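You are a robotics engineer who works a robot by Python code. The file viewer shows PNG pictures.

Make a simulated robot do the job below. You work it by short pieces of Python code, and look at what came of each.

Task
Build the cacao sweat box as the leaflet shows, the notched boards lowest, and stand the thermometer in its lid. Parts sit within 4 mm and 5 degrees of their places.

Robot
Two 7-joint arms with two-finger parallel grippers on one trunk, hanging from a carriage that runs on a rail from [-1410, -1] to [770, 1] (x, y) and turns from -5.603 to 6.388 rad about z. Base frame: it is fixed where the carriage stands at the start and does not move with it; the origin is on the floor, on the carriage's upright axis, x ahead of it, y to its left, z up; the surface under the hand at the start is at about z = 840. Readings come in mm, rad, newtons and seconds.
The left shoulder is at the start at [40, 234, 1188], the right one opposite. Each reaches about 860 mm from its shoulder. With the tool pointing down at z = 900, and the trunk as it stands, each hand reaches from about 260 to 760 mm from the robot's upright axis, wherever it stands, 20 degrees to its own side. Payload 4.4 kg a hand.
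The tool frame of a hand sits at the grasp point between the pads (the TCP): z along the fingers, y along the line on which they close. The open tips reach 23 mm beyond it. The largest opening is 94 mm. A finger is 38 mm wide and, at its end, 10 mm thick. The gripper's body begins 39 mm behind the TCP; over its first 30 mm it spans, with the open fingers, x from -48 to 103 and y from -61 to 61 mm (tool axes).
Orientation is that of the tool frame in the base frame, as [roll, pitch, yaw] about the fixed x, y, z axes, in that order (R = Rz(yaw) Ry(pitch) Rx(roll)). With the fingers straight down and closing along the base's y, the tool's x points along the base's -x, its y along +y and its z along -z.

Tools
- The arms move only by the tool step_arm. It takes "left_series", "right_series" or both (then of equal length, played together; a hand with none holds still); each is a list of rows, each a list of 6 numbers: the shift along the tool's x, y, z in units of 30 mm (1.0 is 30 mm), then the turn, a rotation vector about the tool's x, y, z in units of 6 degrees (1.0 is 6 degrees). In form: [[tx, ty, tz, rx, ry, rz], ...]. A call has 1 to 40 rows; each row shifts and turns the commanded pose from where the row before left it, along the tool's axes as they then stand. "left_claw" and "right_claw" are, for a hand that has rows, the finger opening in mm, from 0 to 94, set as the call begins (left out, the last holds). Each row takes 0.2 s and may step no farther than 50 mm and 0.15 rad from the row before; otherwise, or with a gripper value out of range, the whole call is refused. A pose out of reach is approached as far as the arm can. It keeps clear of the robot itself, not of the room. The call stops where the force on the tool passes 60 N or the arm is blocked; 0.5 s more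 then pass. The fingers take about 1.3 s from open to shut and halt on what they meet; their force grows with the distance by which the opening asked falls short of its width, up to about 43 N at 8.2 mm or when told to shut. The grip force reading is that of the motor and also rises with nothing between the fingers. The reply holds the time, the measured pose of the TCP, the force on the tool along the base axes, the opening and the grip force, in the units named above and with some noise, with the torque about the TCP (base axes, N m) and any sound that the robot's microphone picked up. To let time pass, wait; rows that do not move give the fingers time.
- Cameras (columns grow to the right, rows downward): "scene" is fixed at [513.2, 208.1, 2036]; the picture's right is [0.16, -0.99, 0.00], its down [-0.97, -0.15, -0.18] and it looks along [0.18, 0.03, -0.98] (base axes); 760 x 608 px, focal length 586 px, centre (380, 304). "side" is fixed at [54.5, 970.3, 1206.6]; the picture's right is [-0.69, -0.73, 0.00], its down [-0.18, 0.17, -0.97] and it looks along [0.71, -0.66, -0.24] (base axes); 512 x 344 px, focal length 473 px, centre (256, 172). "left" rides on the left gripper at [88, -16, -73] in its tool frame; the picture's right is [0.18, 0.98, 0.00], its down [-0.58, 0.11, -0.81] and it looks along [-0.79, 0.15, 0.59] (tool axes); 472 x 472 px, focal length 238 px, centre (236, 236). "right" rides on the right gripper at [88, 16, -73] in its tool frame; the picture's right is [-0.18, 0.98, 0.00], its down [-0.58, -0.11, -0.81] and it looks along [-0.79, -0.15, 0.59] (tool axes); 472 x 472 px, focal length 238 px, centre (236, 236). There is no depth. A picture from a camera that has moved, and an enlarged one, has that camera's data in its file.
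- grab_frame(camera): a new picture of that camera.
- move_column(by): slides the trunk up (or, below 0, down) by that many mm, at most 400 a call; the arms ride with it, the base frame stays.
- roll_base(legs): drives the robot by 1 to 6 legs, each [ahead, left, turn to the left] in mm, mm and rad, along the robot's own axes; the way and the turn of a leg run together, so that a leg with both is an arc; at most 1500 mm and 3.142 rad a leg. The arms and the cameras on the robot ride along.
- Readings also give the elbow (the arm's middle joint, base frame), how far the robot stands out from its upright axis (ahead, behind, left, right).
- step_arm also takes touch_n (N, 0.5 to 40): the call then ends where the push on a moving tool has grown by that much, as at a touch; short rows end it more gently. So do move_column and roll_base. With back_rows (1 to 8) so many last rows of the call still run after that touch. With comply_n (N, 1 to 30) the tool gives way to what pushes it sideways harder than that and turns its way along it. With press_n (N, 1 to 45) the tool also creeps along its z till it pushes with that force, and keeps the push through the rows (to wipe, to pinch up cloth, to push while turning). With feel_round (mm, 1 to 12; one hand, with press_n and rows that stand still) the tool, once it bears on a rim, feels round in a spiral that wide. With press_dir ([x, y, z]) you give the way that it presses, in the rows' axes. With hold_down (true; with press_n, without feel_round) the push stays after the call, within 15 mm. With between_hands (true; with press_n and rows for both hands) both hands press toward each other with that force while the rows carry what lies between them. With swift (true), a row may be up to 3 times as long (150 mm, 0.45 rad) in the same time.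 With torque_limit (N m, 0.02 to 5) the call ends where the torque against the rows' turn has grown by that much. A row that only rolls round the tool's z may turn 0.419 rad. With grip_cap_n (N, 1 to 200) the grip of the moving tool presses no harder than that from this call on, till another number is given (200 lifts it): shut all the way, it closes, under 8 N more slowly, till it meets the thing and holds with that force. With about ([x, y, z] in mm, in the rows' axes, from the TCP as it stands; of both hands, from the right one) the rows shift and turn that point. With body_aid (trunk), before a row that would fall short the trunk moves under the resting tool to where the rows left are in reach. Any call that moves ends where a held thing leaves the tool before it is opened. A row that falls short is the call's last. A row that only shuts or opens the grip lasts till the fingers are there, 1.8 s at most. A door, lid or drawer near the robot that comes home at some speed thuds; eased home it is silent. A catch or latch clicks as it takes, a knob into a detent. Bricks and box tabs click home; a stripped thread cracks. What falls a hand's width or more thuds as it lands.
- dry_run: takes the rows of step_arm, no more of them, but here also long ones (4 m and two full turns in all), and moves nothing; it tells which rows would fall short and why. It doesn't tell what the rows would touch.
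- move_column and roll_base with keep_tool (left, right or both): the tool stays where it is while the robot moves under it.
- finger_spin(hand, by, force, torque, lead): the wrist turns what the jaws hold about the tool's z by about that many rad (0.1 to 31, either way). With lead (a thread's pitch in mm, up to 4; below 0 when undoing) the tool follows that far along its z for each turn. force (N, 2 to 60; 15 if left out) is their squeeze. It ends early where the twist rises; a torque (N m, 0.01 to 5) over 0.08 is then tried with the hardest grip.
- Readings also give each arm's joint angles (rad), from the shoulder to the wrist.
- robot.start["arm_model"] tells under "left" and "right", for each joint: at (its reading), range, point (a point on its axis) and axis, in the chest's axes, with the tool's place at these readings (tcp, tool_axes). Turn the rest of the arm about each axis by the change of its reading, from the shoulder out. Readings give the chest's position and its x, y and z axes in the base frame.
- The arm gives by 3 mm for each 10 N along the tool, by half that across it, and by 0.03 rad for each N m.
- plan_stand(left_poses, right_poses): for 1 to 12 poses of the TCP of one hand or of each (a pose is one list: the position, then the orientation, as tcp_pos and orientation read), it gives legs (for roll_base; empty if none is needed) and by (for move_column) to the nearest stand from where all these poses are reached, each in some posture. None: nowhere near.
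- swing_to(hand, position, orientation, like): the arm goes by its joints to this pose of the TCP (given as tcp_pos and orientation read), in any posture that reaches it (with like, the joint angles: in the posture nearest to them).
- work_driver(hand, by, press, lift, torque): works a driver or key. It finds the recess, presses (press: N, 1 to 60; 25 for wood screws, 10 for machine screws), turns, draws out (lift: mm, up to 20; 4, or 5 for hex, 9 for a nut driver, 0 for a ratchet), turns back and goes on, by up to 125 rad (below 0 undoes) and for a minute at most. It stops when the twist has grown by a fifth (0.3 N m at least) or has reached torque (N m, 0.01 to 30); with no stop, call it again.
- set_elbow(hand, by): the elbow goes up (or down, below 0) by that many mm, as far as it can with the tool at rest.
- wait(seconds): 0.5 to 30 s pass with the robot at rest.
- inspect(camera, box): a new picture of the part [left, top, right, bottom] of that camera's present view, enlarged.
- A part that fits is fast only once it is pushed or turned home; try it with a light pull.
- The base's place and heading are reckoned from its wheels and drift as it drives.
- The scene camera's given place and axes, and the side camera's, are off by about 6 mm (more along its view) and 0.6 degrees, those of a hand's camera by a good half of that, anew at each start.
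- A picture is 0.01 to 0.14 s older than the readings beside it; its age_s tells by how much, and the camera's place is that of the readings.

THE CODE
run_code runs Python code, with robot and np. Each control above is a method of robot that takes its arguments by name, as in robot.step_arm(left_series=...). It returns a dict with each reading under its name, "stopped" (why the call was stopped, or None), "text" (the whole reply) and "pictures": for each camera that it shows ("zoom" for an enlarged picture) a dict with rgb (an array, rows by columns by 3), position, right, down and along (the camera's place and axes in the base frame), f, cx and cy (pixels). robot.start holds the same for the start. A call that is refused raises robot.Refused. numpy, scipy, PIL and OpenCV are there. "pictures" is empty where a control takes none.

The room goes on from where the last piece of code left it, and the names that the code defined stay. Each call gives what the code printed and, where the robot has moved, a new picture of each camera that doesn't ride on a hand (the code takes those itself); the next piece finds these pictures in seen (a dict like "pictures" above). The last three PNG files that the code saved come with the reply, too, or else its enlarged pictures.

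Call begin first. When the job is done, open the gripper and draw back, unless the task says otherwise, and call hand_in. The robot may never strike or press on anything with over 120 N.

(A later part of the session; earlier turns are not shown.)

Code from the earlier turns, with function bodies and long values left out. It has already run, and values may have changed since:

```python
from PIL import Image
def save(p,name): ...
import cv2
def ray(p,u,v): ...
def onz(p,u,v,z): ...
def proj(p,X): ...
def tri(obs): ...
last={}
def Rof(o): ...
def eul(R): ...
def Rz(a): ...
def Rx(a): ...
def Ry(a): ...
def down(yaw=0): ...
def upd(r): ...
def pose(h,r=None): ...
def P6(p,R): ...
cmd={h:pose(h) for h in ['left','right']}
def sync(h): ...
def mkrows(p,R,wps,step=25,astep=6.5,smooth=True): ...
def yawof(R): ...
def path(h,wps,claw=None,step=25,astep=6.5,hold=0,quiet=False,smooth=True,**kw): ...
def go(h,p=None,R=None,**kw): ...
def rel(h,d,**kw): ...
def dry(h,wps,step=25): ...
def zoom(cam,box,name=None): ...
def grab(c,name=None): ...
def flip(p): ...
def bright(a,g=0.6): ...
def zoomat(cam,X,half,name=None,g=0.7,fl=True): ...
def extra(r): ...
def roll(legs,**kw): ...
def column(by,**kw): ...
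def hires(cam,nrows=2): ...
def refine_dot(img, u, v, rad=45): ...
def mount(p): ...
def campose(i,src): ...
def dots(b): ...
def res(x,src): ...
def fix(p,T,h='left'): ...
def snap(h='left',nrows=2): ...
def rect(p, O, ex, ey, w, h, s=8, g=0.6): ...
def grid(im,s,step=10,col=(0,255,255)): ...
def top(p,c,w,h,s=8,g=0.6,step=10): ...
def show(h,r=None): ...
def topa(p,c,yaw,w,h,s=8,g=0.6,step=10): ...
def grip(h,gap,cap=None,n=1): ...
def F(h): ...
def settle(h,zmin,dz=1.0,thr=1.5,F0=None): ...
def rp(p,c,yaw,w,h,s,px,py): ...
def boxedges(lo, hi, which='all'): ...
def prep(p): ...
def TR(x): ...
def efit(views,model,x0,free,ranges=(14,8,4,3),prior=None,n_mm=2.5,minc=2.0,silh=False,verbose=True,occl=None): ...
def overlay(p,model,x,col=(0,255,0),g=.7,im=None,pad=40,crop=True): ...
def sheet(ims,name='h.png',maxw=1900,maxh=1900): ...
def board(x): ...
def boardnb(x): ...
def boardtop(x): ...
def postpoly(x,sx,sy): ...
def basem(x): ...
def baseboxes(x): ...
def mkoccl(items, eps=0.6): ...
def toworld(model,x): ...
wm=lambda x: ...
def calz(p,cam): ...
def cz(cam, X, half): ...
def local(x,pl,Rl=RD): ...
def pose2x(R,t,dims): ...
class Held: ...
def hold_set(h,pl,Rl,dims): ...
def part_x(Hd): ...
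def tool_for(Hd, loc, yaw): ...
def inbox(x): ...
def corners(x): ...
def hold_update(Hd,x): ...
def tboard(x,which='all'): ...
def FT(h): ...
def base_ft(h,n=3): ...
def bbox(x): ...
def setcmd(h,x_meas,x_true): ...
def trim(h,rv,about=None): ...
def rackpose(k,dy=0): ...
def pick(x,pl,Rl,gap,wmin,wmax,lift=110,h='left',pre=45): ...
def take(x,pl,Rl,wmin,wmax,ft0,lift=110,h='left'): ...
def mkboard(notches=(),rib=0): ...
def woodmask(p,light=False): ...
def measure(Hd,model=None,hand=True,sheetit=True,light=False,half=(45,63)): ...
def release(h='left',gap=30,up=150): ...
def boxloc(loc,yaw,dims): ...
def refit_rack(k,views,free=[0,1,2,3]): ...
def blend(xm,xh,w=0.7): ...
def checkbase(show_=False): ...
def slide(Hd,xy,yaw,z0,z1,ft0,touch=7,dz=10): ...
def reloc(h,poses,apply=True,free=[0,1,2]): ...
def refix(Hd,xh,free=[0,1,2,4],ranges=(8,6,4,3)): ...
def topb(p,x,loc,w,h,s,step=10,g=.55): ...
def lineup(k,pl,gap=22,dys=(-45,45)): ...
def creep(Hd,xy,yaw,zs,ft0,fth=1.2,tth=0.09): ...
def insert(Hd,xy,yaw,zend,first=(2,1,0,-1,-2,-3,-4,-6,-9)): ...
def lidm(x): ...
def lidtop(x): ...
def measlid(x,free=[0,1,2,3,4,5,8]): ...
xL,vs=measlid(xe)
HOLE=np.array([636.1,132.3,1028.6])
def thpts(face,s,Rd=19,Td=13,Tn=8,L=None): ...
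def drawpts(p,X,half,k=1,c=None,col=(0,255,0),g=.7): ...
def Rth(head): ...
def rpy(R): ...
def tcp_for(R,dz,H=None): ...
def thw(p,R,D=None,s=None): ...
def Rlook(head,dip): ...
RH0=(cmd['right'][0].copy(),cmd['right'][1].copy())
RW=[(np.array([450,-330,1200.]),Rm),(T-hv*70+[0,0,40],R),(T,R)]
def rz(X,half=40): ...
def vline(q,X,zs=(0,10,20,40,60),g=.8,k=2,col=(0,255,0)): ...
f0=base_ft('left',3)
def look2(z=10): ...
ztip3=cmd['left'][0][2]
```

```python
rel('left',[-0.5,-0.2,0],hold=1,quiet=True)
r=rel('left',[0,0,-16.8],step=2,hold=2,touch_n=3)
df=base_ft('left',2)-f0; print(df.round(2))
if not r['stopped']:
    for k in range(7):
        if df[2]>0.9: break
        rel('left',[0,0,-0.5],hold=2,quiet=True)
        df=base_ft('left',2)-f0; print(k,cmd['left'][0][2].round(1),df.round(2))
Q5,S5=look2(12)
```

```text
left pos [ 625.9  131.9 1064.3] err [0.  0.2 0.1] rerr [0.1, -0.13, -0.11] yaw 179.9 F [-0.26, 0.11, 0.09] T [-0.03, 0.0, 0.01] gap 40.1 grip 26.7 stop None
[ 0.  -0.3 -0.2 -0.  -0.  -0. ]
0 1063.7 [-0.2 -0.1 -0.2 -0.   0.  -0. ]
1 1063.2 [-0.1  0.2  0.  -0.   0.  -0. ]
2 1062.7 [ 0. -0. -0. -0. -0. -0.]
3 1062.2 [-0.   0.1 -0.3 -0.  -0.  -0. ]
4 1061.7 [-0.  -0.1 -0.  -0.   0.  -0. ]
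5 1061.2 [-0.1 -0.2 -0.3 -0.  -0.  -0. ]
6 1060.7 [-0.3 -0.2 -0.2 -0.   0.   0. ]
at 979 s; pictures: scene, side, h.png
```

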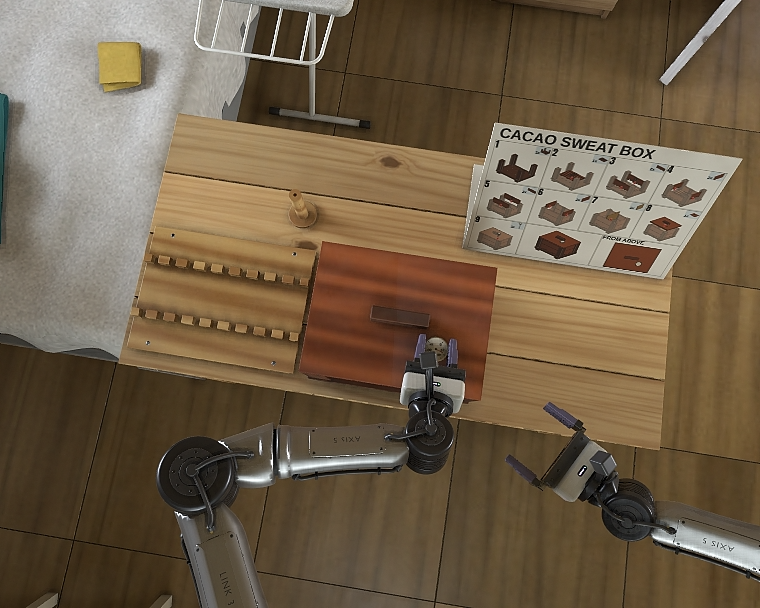

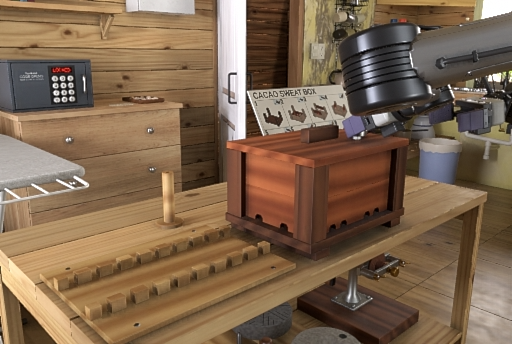

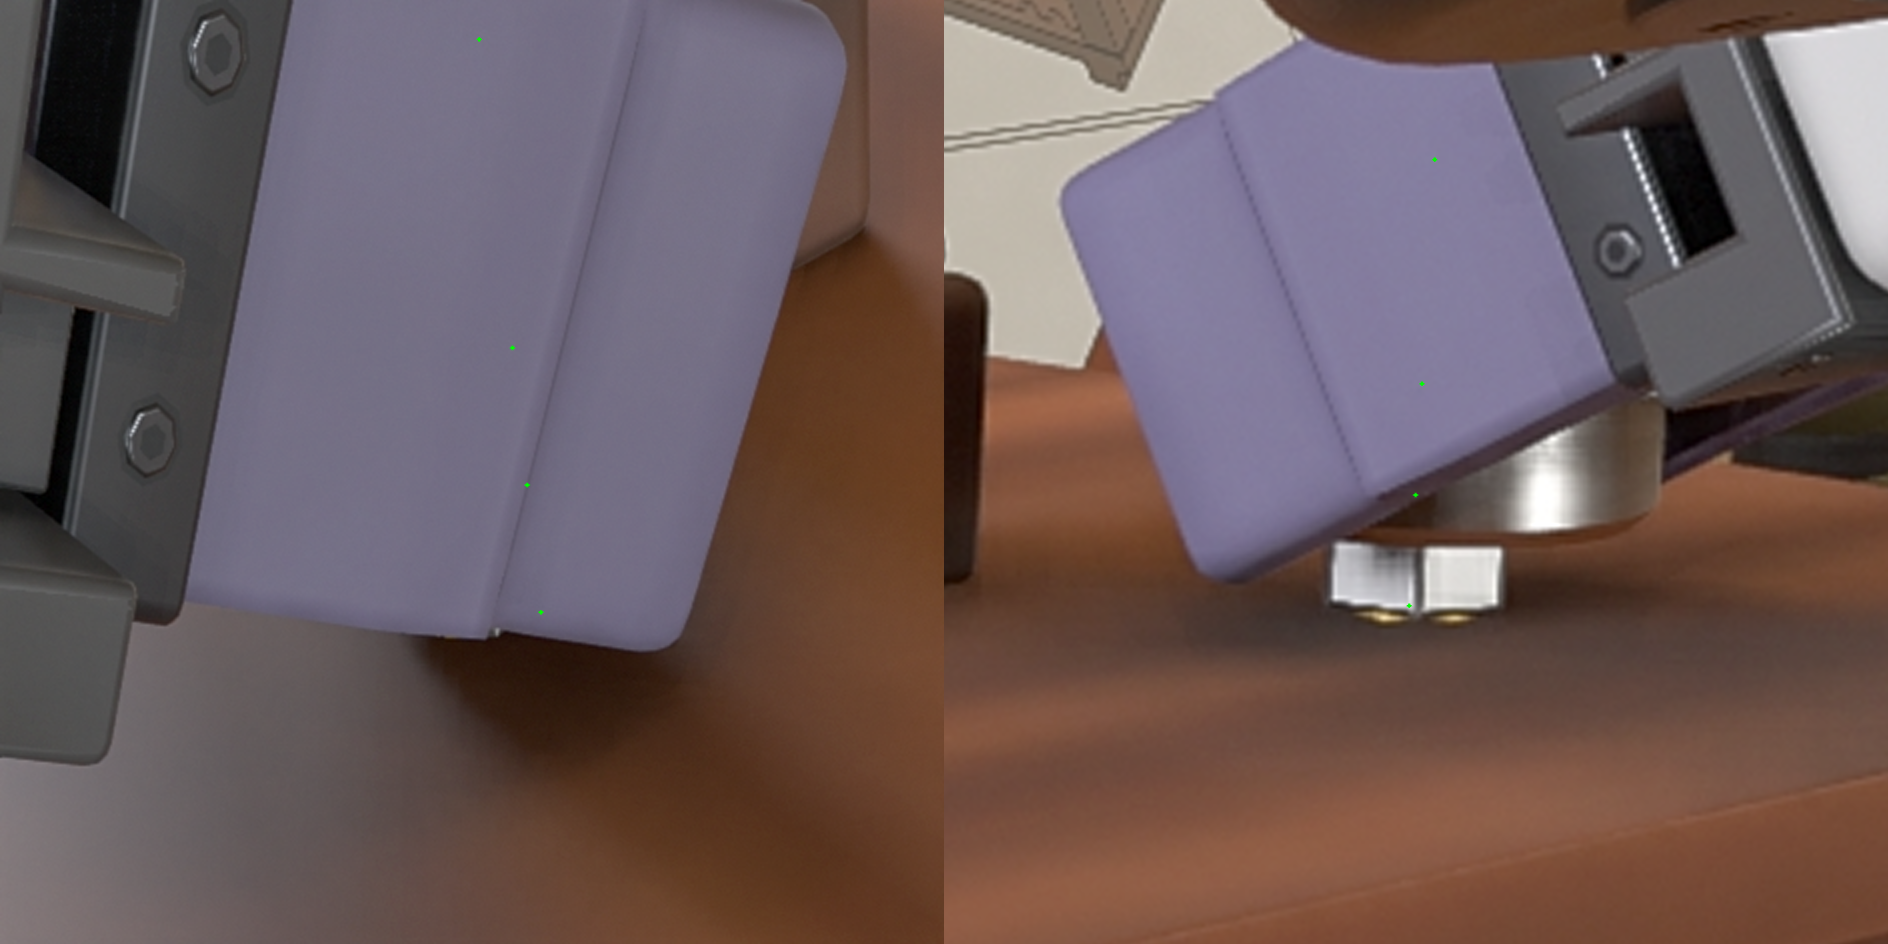

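```python
for k in range(4):
    rel('left',[0,0,-0.5],hold=2,quiet=True)
    df=base_ft('left',2)-f0; print(k,cmd['left'][0][2].round(1),df.round(2))
    if df[2]>0.7: break
grip('left',60)
print((base_ft('left',2)-f0).round(2))
Q6,S6=look2(12)
```

```text
0 1060.2 [-0.1  0.2  2.9 -0.  -0.   0. ]
left pos [ 626.2  133.1 1062.4] err [0.3 1.4 2.2] rerr [0.1, -0.19, -0.11] yaw 179.9 F [-0.23, -0.2, -0.07] T [0.0, 0.01, 0.0] gap 60.2 grip 0.1 stop None
[-0.1  0.   0.1 -0.   0.   0. ]
at 984 s; pictures: scene, side, h.png
```

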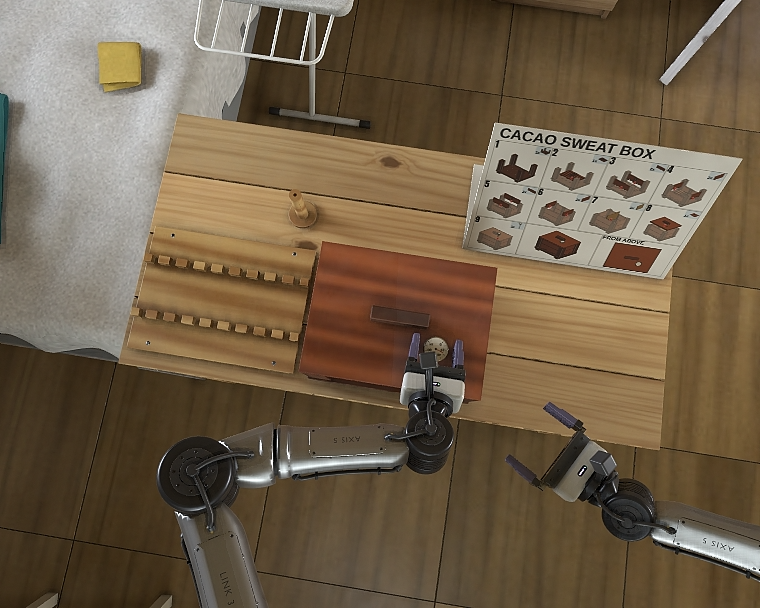

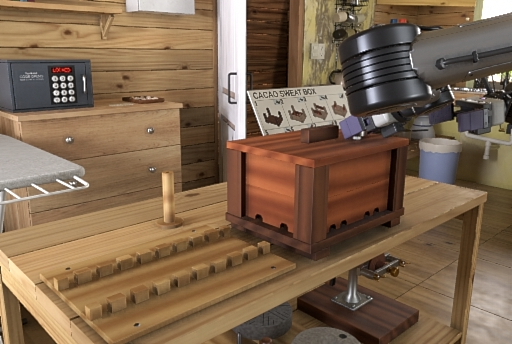

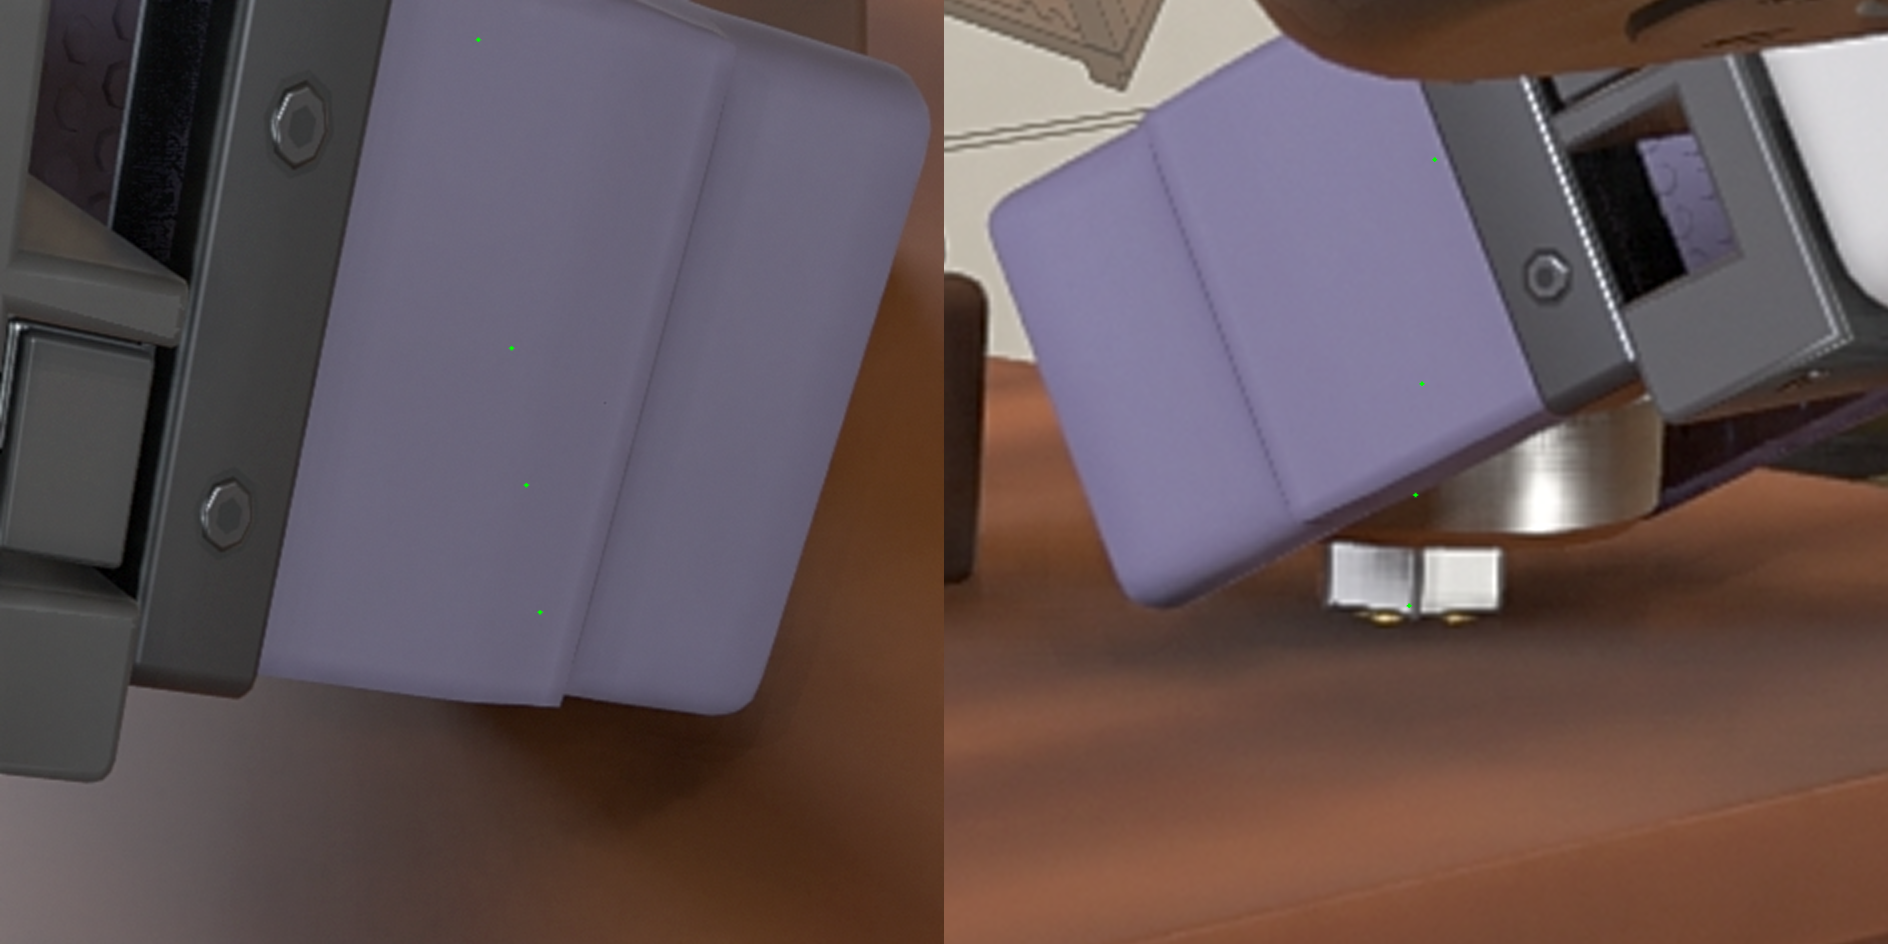

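```python
r=rel('left',[-25,0,40],step=5,touch_n=3)
if not r['stopped']:
    go('left',np.array([500,260,1260.]),claw=94,step=18,hold=1)
Q7,S7=look2(12)
```

```text
left pos [ 599.7  131.2 1100.8] err [-1.2 -0.5  0.6] rerr [0.1, -0.19, -0.11] yaw 179.9 F [-0.7, -0.5, 0.5] T [0.03, -0.04, -0.04] gap 60.2 grip 0.2 stop None
left pos [ 500.4  260.2 1259.9] err [ 0.4  0.2 -0.1] rerr [0.1, -0.19, -0.11] yaw 179.9 F [-0.4, 0.5, 0.5] T [-0.02, 0.02, 0.01] gap 94.1 grip 0.1 stop None
at 991 s; pictures: scene, side, h.png
```

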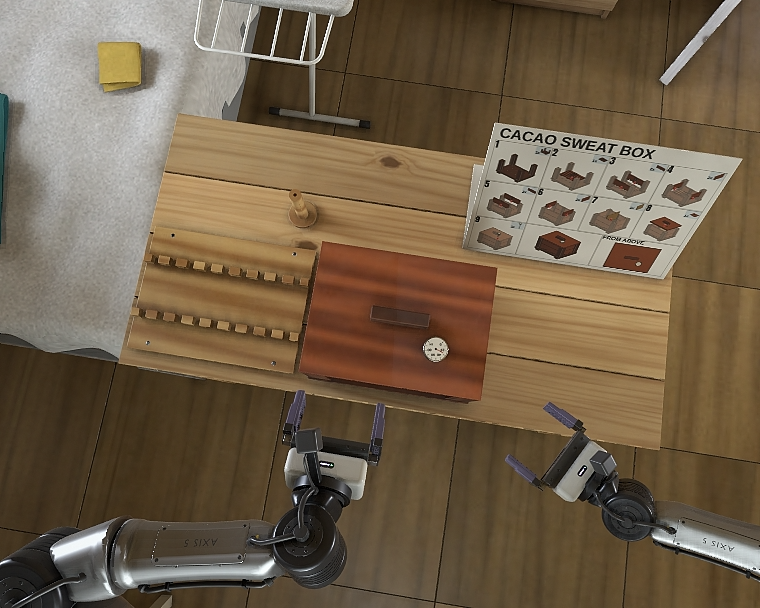

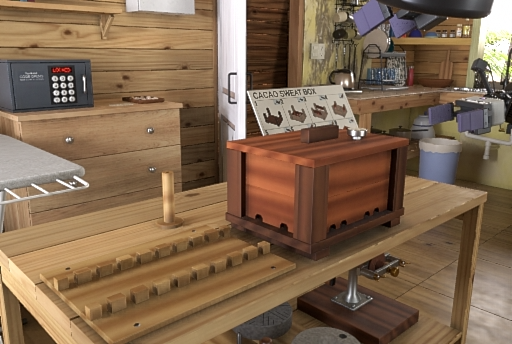

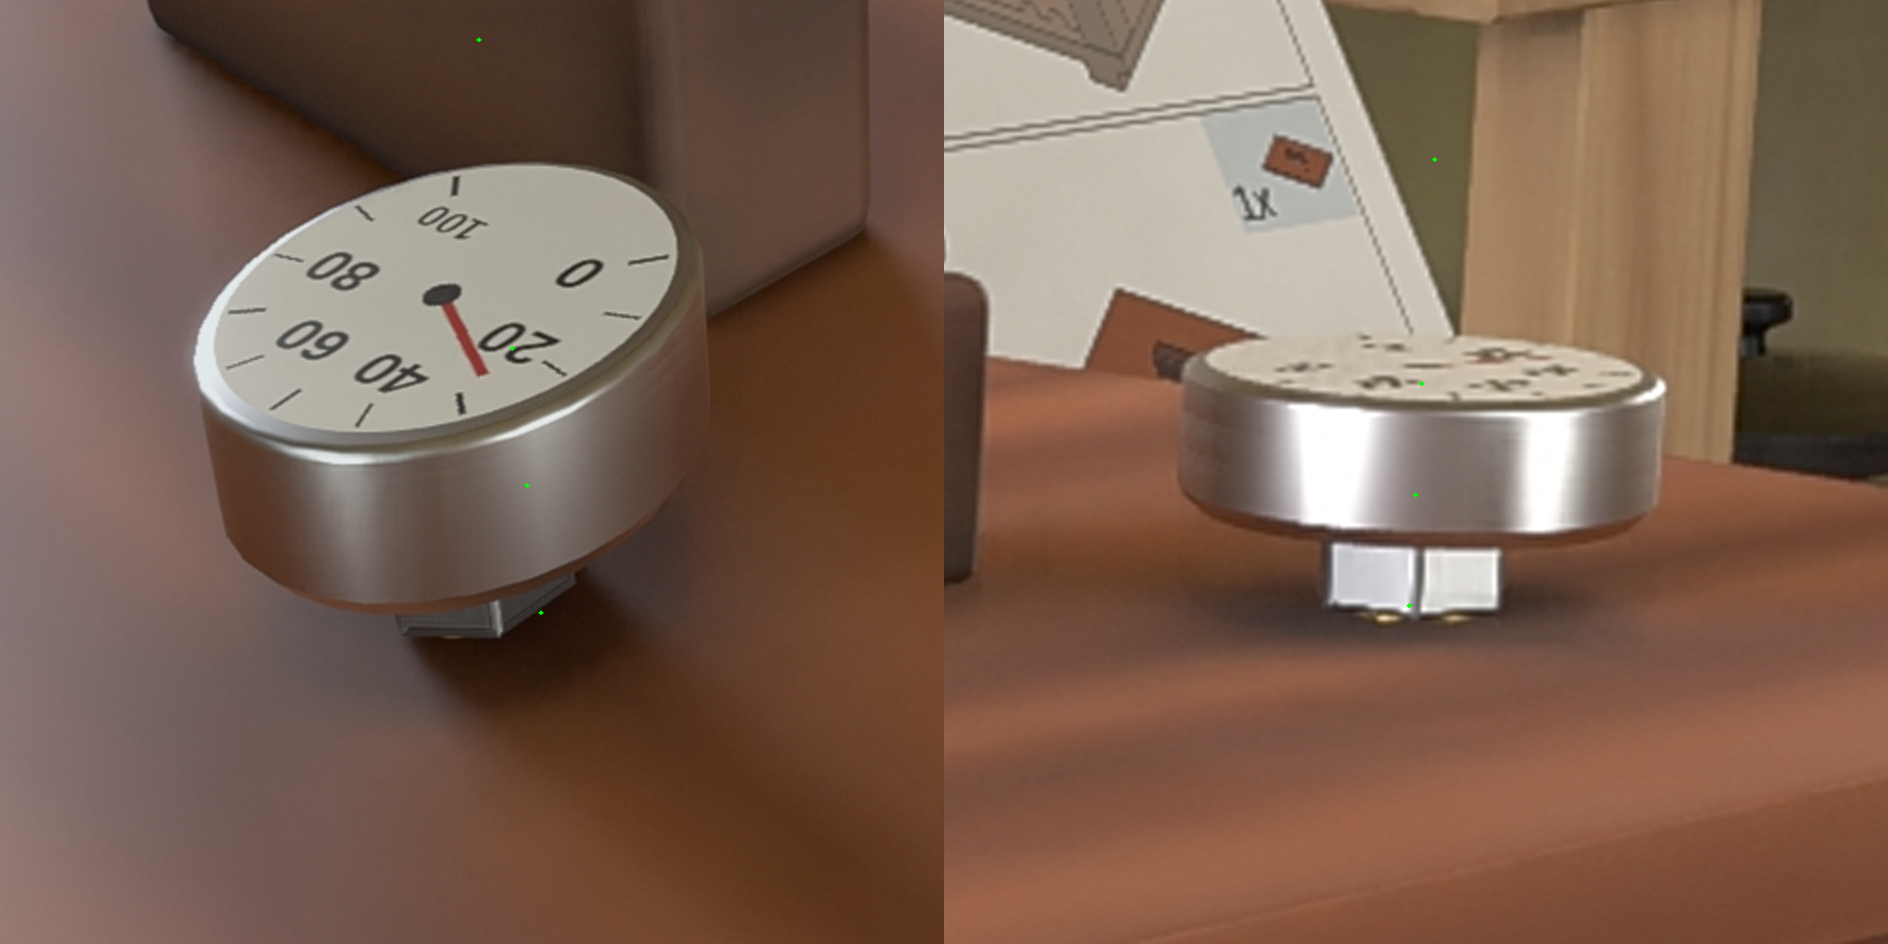

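```python
gR=hires('right',2)
path('right',[RW[1],RW[0],RH0],step=20,astep=5)
d=dry('left',[(np.array([440,380,1290.]),down(-180)@Ry(20))])
if 'every row' in d['text']: go('left',np.array([440,380,1290.]),down(-180)@Ry(20),step=18,astep=5)
upd(robot.wait(seconds=3))
try: checkbase()
except Exception as e: print('cb',e)
try: print('lid before',np.round(xL,2)); print(measlid(xL))
except Exception as e: print('ml',e)
Z1=zoom('side',[215,105,425,265]); Z2=zoom('scene',[290,230,510,410]); Z3=zoom('scene',[520,215,670,285])
a=np.asarray(robot.start['pictures']['scene']['rgb']); b=np.asarray(grab('scene')['rgb'])
sheet([cv2.resize(bright(np.asarray(Z1['rgb']),.75),None,fx=1.8,fy=1.8,interpolation=cv2.INTER_CUBIC),bright(np.asarray(Z2['rgb']),.75),cv2.resize(np.asarray(Z3['rgb']),None,fx=1.2,fy=1.2),bright(np.asarray(gR['rgb']),.75)[::2,::2]],name='h1.png')
sheet([a,b,np.asarray(robot.start['pictures']['side']['rgb']),np.asarray(grab('side')['rgb'])],name='h2.png',maxw=1600)
```

```text
,  51],
        [ 91,  75,  50],
        ...,
        [136, 106,  69],
        [137, 107,  71],
        [138, 108,  71]],

       [[ 91,  74,  51],
        [ 91,  75,  51],
        [ 91,  75,  49],
        ...,
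        [136, 107,  71],
        [135, 107,  71],
        [136, 107,  71]],

       [[ 93,  75,  51],
        [ 92,  76,  51],
        [ 91,  75,  50],
        ...,
        [136, 108,  72],
        [134, 106,  70],
        [136, 108,  72]]], shape=(608, 760, 3), dtype=uint8), 'cam': 'scene', 'lab': array([[[120.2, 101. ,  89.4],
        [120.6, 100.9,  89.6],
        [121. , 100.5,  89.3],
        ...,
        [190.1, 165.1, 132.1],
        [190. , 165.5, 132.4],
        [189.9, 165.6, 132.4]],

       [[118.2,  99.3,  88.2],
        [118.5,  99.2,  88.2],
        [119. ,  98.8,  87.8],
        ...,
        [189.9, 165.1, 131.9],
        [189.8, 165.4, 132. ],
        [189.7, 165.5, 132. ]],

       [[114.2,  95.8,  85. ],
        [114.4,  95.6,  84.7],
        [115. ,  95.3,  84.3],
        ...,
        [189.7, 165.1, 131.5],
        [189.5, 165.2, 131.2],
        [189.4, 165.4, 131.2]],

       ...,

       [[152.7, 138.4, 114.5],
        [152.7, 138.4, 114. ],
        [152.6, 138.3, 113.3],
        ...,
        [186.9, 165.5, 134.1],
        [186.9, 165.5, 134.3],
        [187. , 165.6, 134.4]],

       [[152.9, 138.5, 114.3],
        [152.8, 138.6, 113.9],
        [152.7, 138.5, 113.2],
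        ...,
        [186.6, 165.7, 134.8],
        [186.5, 165.5, 134.7],
        [186.5, 165.6, 134.7]],

       [[153.1, 138.6, 114.2],
        [153. , 138.7, 113.8],
        [152.8, 138.6, 113.2],
        ...,
        [186.5, 165.8, 135.1],
        [186.2, 165.5, 134.8],
        [186.2, 165.5, 134.8]]], shape=(608, 760, 3), dtype=float32), 'mask': array([[False, False, False, ..., False, False, False],
       [False, False, False, ..., False, False, False],
       [False, False, False, ..., False, False, False],
       ...,
       [False, False, False, ..., False, False, False],
       [False, False, False, ..., False, False, False],
       [False, False, False, ..., False, False, False]], shape=(608, 760)), 'wm': True}, {'position': array([ 517.9,  203.5, 2031.5]), 'right': array([ 0.2, -1. , -0. ]), 'down': array([-1. , -0.2, -0.2]), 'along': array([ 0.2,  0. , -1. ]), 'f': 3535.5, 'cx': -155.6, 'cy': 427.0, 'age_s': 0.067, 'rgb': array([[[153, 121,  80],
        [153, 121,  81],
        [151, 119,  79],
        ...,
        [171, 167, 153],
        [173, 168, 154],
        [173, 169, 154]],

       [[153, 120,  80],
        [152, 120,  80],
        [151, 119,  79],
        ...,
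        [172, 168, 154],
        [172, 168, 154],
        [173, 168, 155]],

       [[152, 118,  79],
        [150, 117,  78],
        [151, 119,  79],
        ...,
        [173, 169, 155],
        [173, 168, 154],
        [174, 169, 155]],

       ...,

       [[ 91,  51,  32],
        [ 92,  52,  32],
        [ 93,  52,  33],
        ...,
        [149, 117,  76],
        [148, 116,  76],
        [148, 117,  77]],

       [[ 91,  50,  31],
        [ 93,  52,  33],
        [ 96,  54,  35],
        ...,
        [147, 116,  75],
        [148, 116,  76],
        [147, 116,  76]],

       [[ 94,  53,  34],
        [ 91,  51,  32],
        [ 94,  54,  34],
        ...,
        [147, 115,  74],
        [146, 114,  73],
        [147, 116,  75]]], shape=(608, 760, 3), dtype=uint8), 'cam': 'scene', 'lab': array([[[197.6, 175.4, 143.1],
        [197.3, 175.2, 142.9],
        [196.9, 174.8, 142.4],
        ...,
        [209.7, 207.2, 198.5],
        [210.1, 207.4, 198.6],
        [210.3, 207.5, 198.7]],

       [[197.3, 174.9, 142.8],
        [197.1, 174.8, 142.6],
        [196.7, 174.6, 142.2],
        ...,
        [209.8, 207.3, 198.5],
        [210.2, 207.4, 198.7],
        [210.3, 207.5, 198.8]],

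       [[196.8, 174. , 141.9],
        [196.6, 174. , 141.9],
        [196.5, 174.1, 141.7],
        ...,
        [210. , 207.5, 198.7],
        [210.3, 207.5, 198.8],
        [210.5, 207.5, 198.9]],

       ...,

       [[153.3, 115.1,  91. ],
        [153.9, 115.5,  91.4],
        [154.5, 116. ,  91.9],
        ...,
        [194.9, 172.9, 139.7],
        [194.9, 172.9, 139.9],
        [194.9, 173. , 140.1]],

       [[153.6, 114.9,  91.1],
        [154.1, 115.4,  91.7],
        [154.9, 116.2,  92.3],
        ...,
        [194.3, 172.2, 138.9],
        [194.3, 172.3, 139. ],
        [194.3, 172.3, 139.2]],

       [[153.8, 115. ,  91.3],
        [154.2, 115.5,  91.8],
        [154.9, 116.4,  92.5],
        ...,
        [194. , 171.9, 138.5],
        [194.1, 171.9, 138.5],
        [194.1, 172. , 138.7]]], shape=(608, 760, 3), dtype=float32), 'mask': array([[False, False, False, ...,  True,  True,  True],
       [False, False, False, ...,  True,  True,  True],
       [False, False, False, ...,  True,  True,  True],
       ...,
       [False, False, False, ..., False, False, False],
       [False, False, False, ..., False, False, False],
       [False, False, False, ..., False, False, False]], shape=(608, 760)), 'wm': True}, {'position': array([ 517.9,  203.5, 2031.5]), 'right': array([ 0.2, -1. , -0. ]), 'down': array([-1. , -0.2, -0.2]), 'along': array([ 0.2,  0. , -1. ]), 'f': 3535.5, 'cx': 591.7, 'cy': 541.0, 'age_s': 0.067, 'rgb': array([[[168, 136,  92],
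        [168, 134,  90],
        [168, 135,  92],
        ...,
        [153, 118,  77],
        [154, 119,  78],
        [152, 116,  76]],

       [[168, 134,  91],
        [166, 132,  89],
        [165, 132,  89],
        ...,
        [153, 118,  77],
        [153, 118,  77],
        [153, 118,  78]],

       [[168, 134,  91],
        [167, 134,  90],
        [165, 131,  88],
        ...,
        [154, 118,  78],
        [153, 119,  78],
        [153, 118,  78]],

       ...,

       [[123,  86,  51],
        [123,  85,  51],
        [124,  86,  52],
        ...,
        [ 68,  49,  41],
        [ 69,  50,  42],
        [ 69,  50,  42]],

       [[122,  86,  51],
        [123,  85,  51],
        [123,  85,  51],
        ...,
        [ 69,  50,  42],
        [ 68,  49,  41],
        [ 69,  49,  41]],

       [[123,  86,  52],
        [124,  86,  51],
        [124,  86,  52],
        ...,
        [ 69,  51,  42],
        [ 69,  50,  43],
        [ 70,  51,  43]]], shape=(608, 760, 3), dtype=uint8), 'cam': 'scene', 'lab': array([[[207. , 185.1, 152.2],
        [206.8, 184.9, 151.9],
        [206.5, 184.6, 151.8],
        ...,
        [197.8, 173.5, 140.4],
        [198. , 173.8, 140.7],
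        [197.9, 173.7, 140.7]],

       [[206.9, 185. , 152. ],
        [206.6, 184.7, 151.7],
        [206.3, 184.3, 151.6],
        ...,
        [197.8, 173.5, 140.5],
        [198. , 173.9, 140.8],
        [197.9, 173.8, 140.9]],

       [[206.9, 185.1, 152. ],
        [206.6, 184.7, 151.7],
        [206.3, 184.3, 151.5],
        ...,
        [197.8, 173.5, 140.7],
        [197.9, 174. , 141. ],
        [197.9, 174.1, 141.1]],

       ...,

       [[177.6, 148. , 114.5],
        [177.7, 147.9, 114.6],
        [177.9, 147.9, 114.8],
        ...,
        [132.5, 112.5, 102.9],
        [132.6, 112.4, 102.9],
        [132.8, 112.6, 103.1]],

       [[177.4, 148. , 114.4],
        [177.6, 147.9, 114.5],
        [177.7, 147.7, 114.4],
        ...,
        [132.6, 113.1, 103.3],
        [132.7, 112.8, 103.3],
        [132.8, 112.7, 103.3]],

       [[177.5, 148.1, 114.5],
        [177.6, 148. , 114.5],
        [177.7, 147.7, 114.2],
        ...,
        [132.6, 113.3, 103.5],
        [132.8, 113. , 103.6],
        [132.9, 112.9, 103.6]]], shape=(608, 760, 3), dtype=float32), 'mask': array([[False, False, False, ..., False, False, False],
       [False, False, False, ..., False, False, False],
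       [False, False, False, ..., False, False, False],
       ...,
       [False, False, False, ..., False, False, False],
       [False, False, False, ..., False, False, False],
       [False, False, False, ..., False, False, False]], shape=(608, 760)), 'wm': True}])
at 1006 s; pictures: scene, side, h.png, h1.png, h2.png
```

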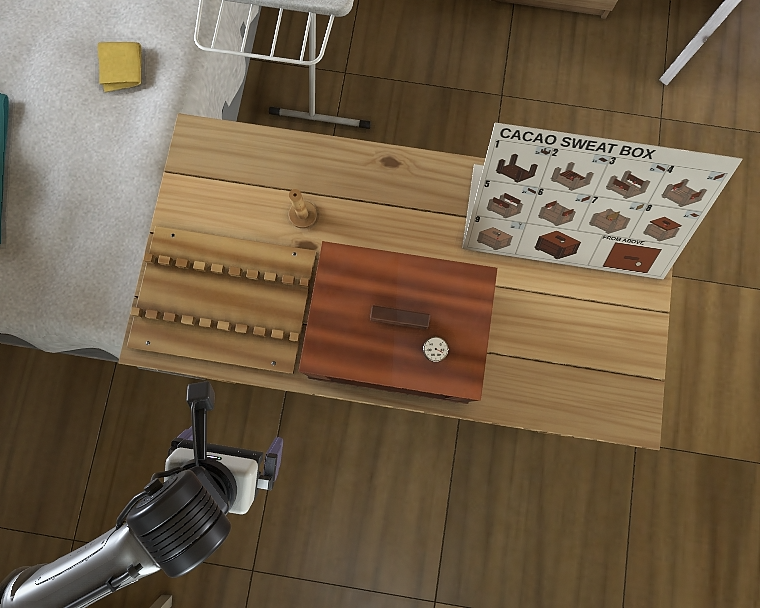

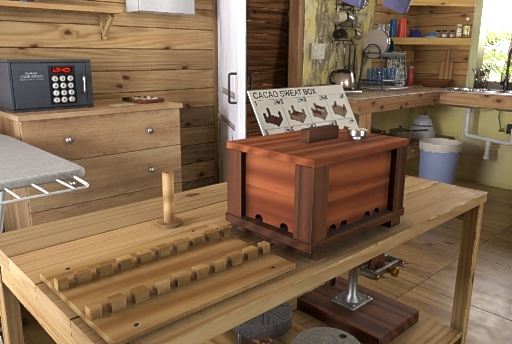

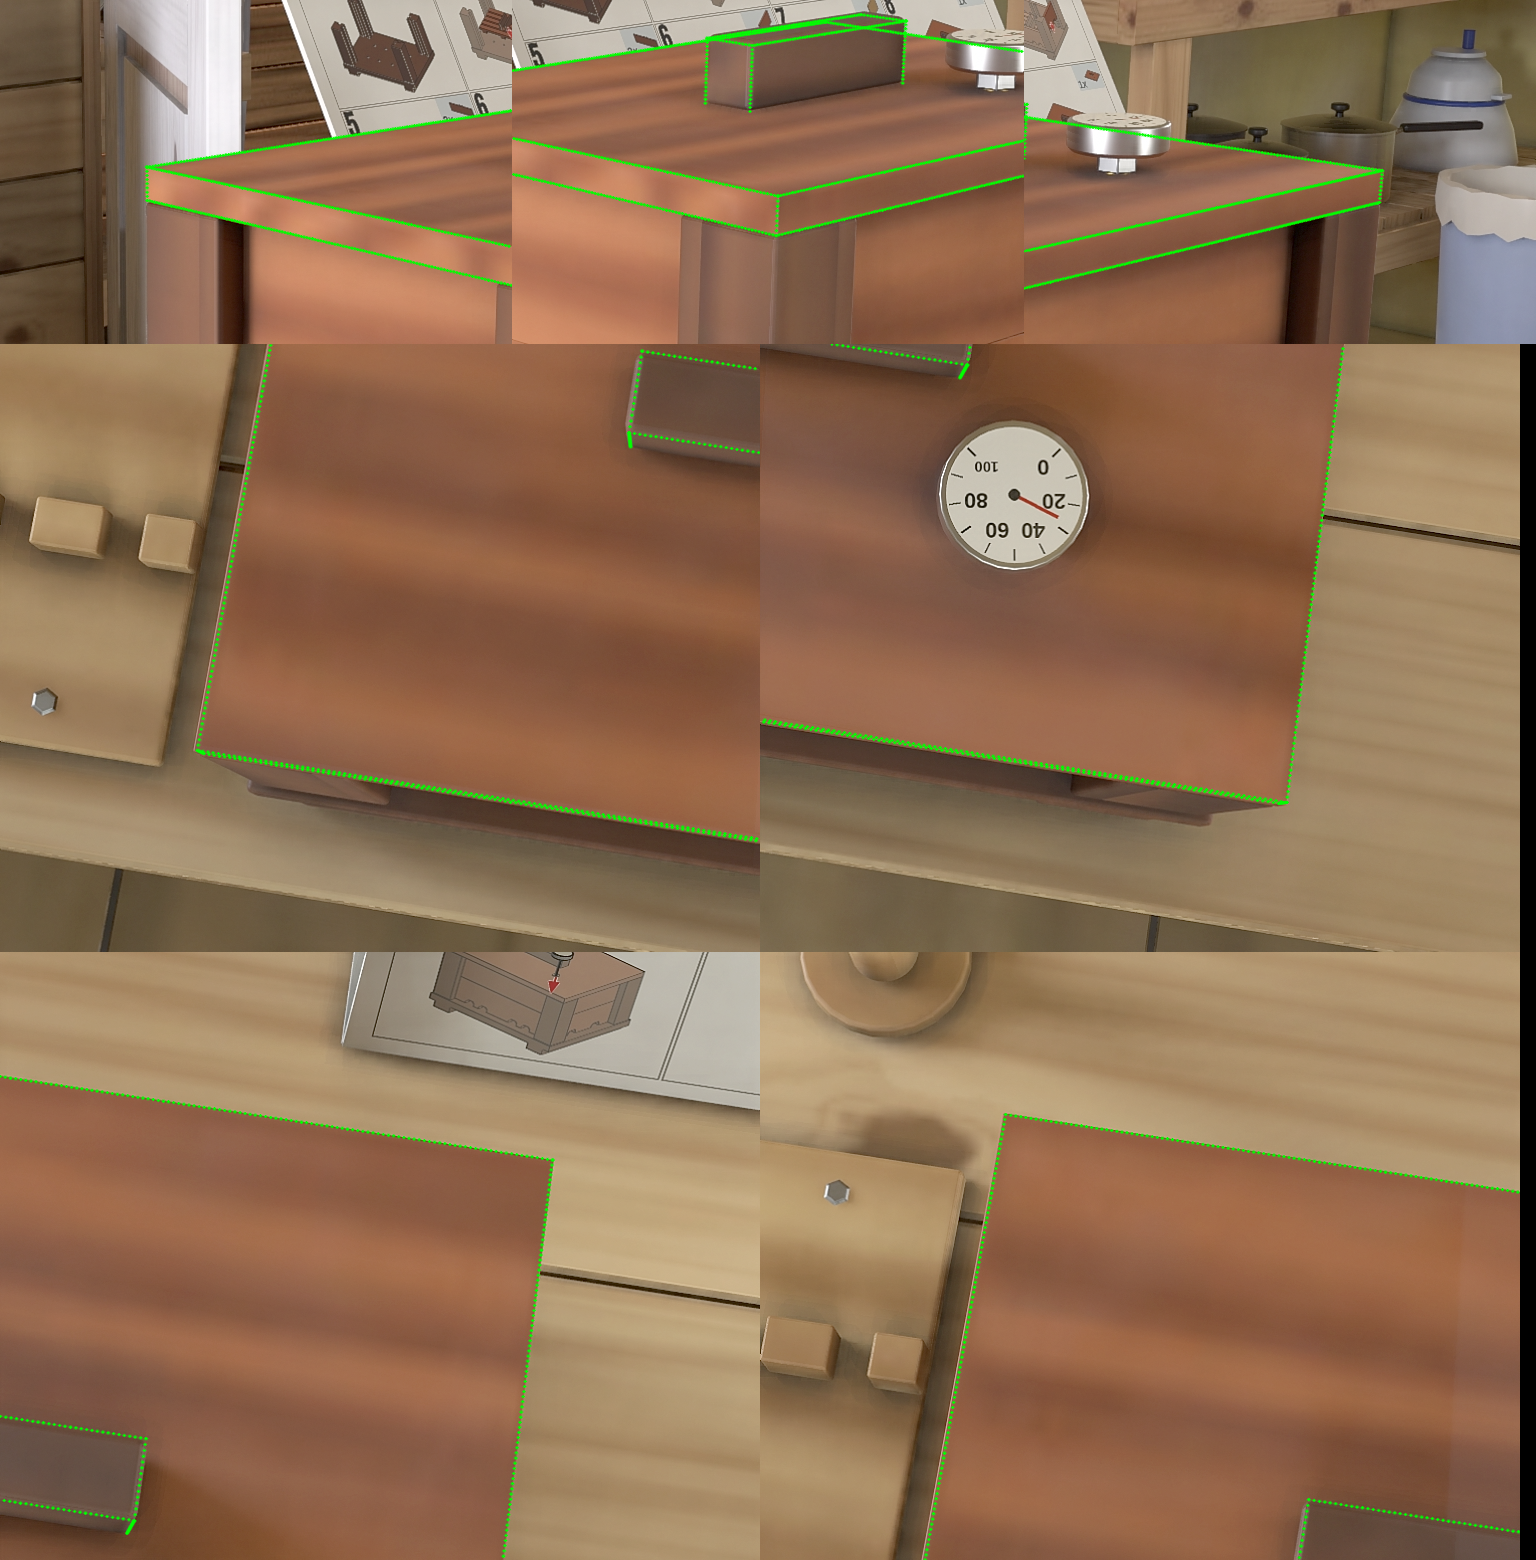

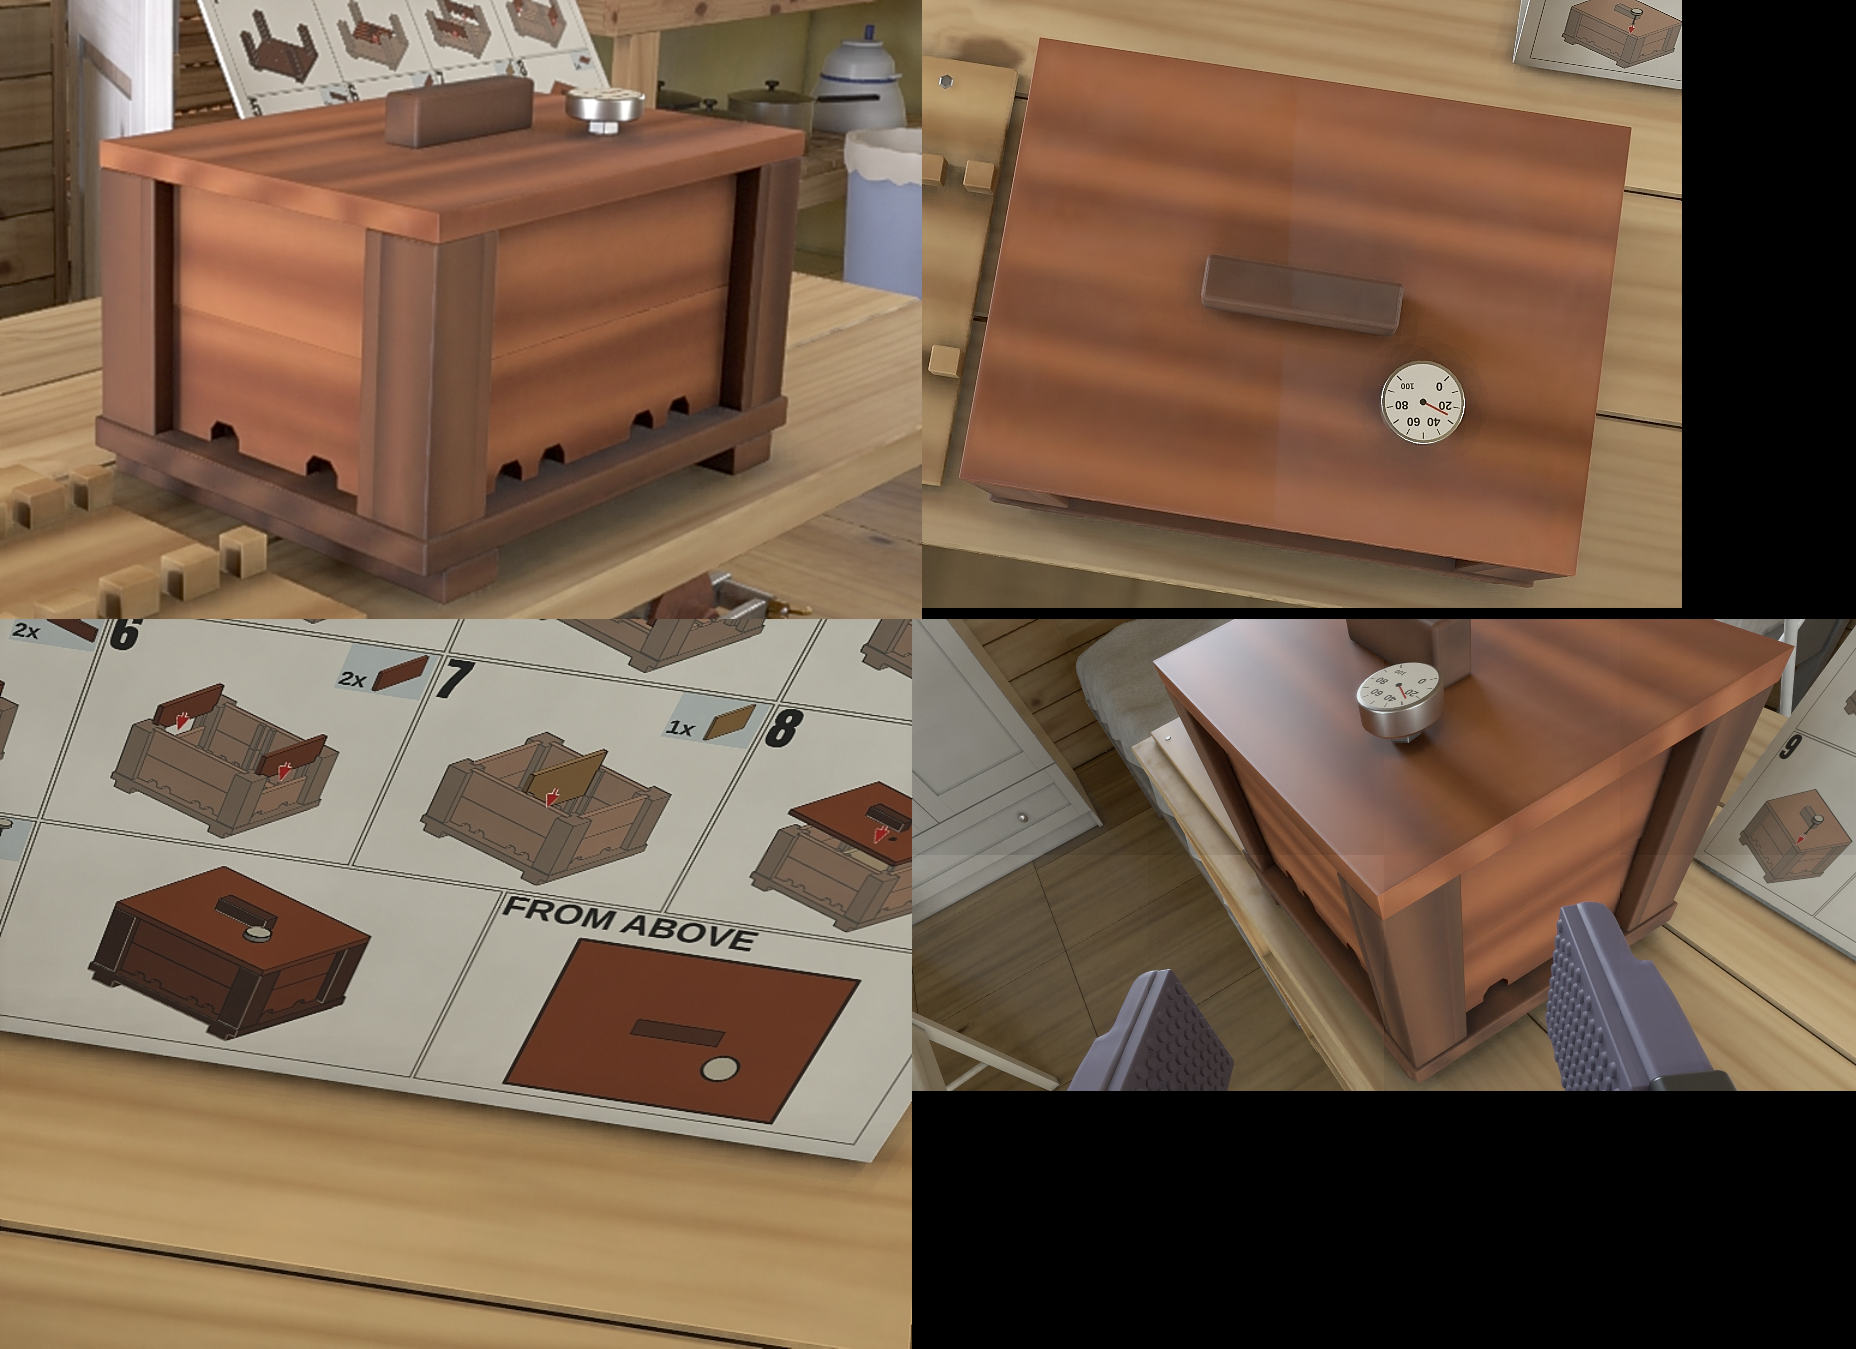

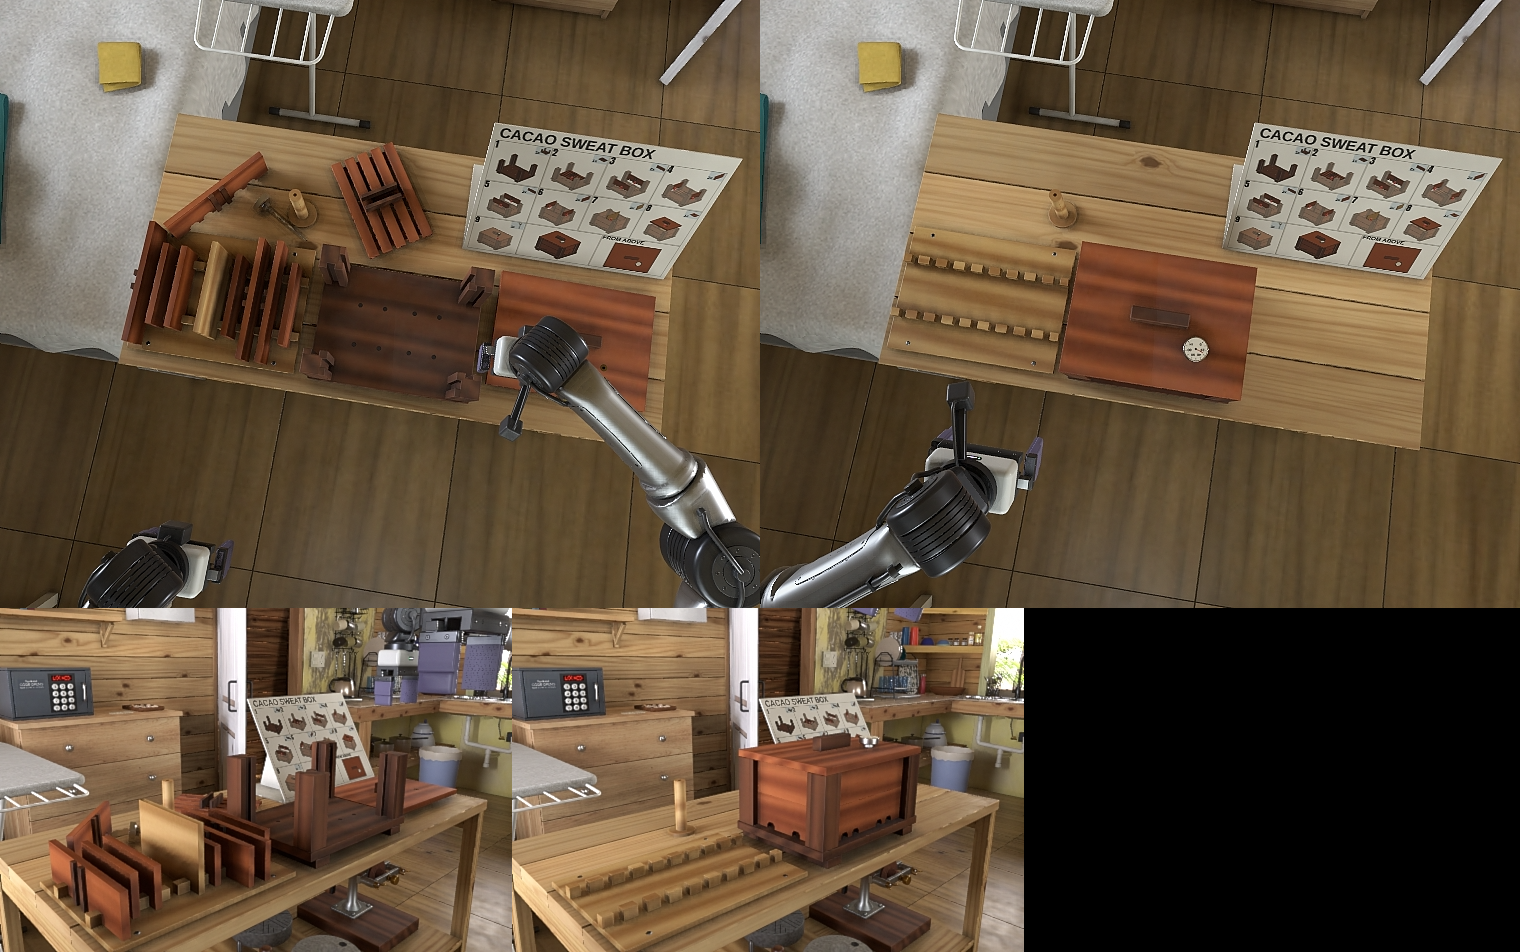

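```python
upd(robot.wait(seconds=1))
show('left'); show('right')
checkbase()
_x=measlid(xL); print('lid now',np.round(_x[0],2),'before',np.round(xL,2))
Image.fromarray(np.asarray(grab('side')['rgb'])).save('h.png')
```

```text
left pos [ 441.4  380.5 1290.3] err [1.4 0.5 0.3] rerr [-0.02, -0.28, -0.01] yaw 180.0 F [-0.1, -0.2, 0.0] T [-0.01, -0.01, 0.02] gap 94.1 grip 0.0 stop None
right pos [ 348.3 -419.7 1289.6] err [ 0.  -2.  -1.5] rerr [0.03, 0.17, 0.09] yaw 0.1 F [-0.1, -0.22, 0.19] T [-0.03, 0.0, -0.05] gap 93.8 grip 0.0 stop None
base shift [0.54, -0.52, -0.01]
fit [680.94, 200.0, 1028.63, 0.16, -0.11, 0.28, 232.59, 312.2, 13.58, 23.43, 97.7, 26.18] n 1383 med px 0.52 [(247, 0.37), (401, 0.57), (255, 0.21), (122, 1.96), (82, 0.26), (161, 0.55), (115, 0.99)]
lid in box [0.68, -0.94, 14.09, 0.05, -0.14, 0.1, 232.59, 312.2, 13.58, 23.43, 97.7, 26.18]
lid now [ 680.9  200.  1028.6    0.2   -0.1    0.3  232.6  312.2   13.6   23.4   97.7   26.2] before [ 681.   200.  1028.7    0.1   -0.1    0.3  232.6  312.2   13.7   23.4   97.7   26.2]
at 1007 s; pictures: scene, side, h.png
```

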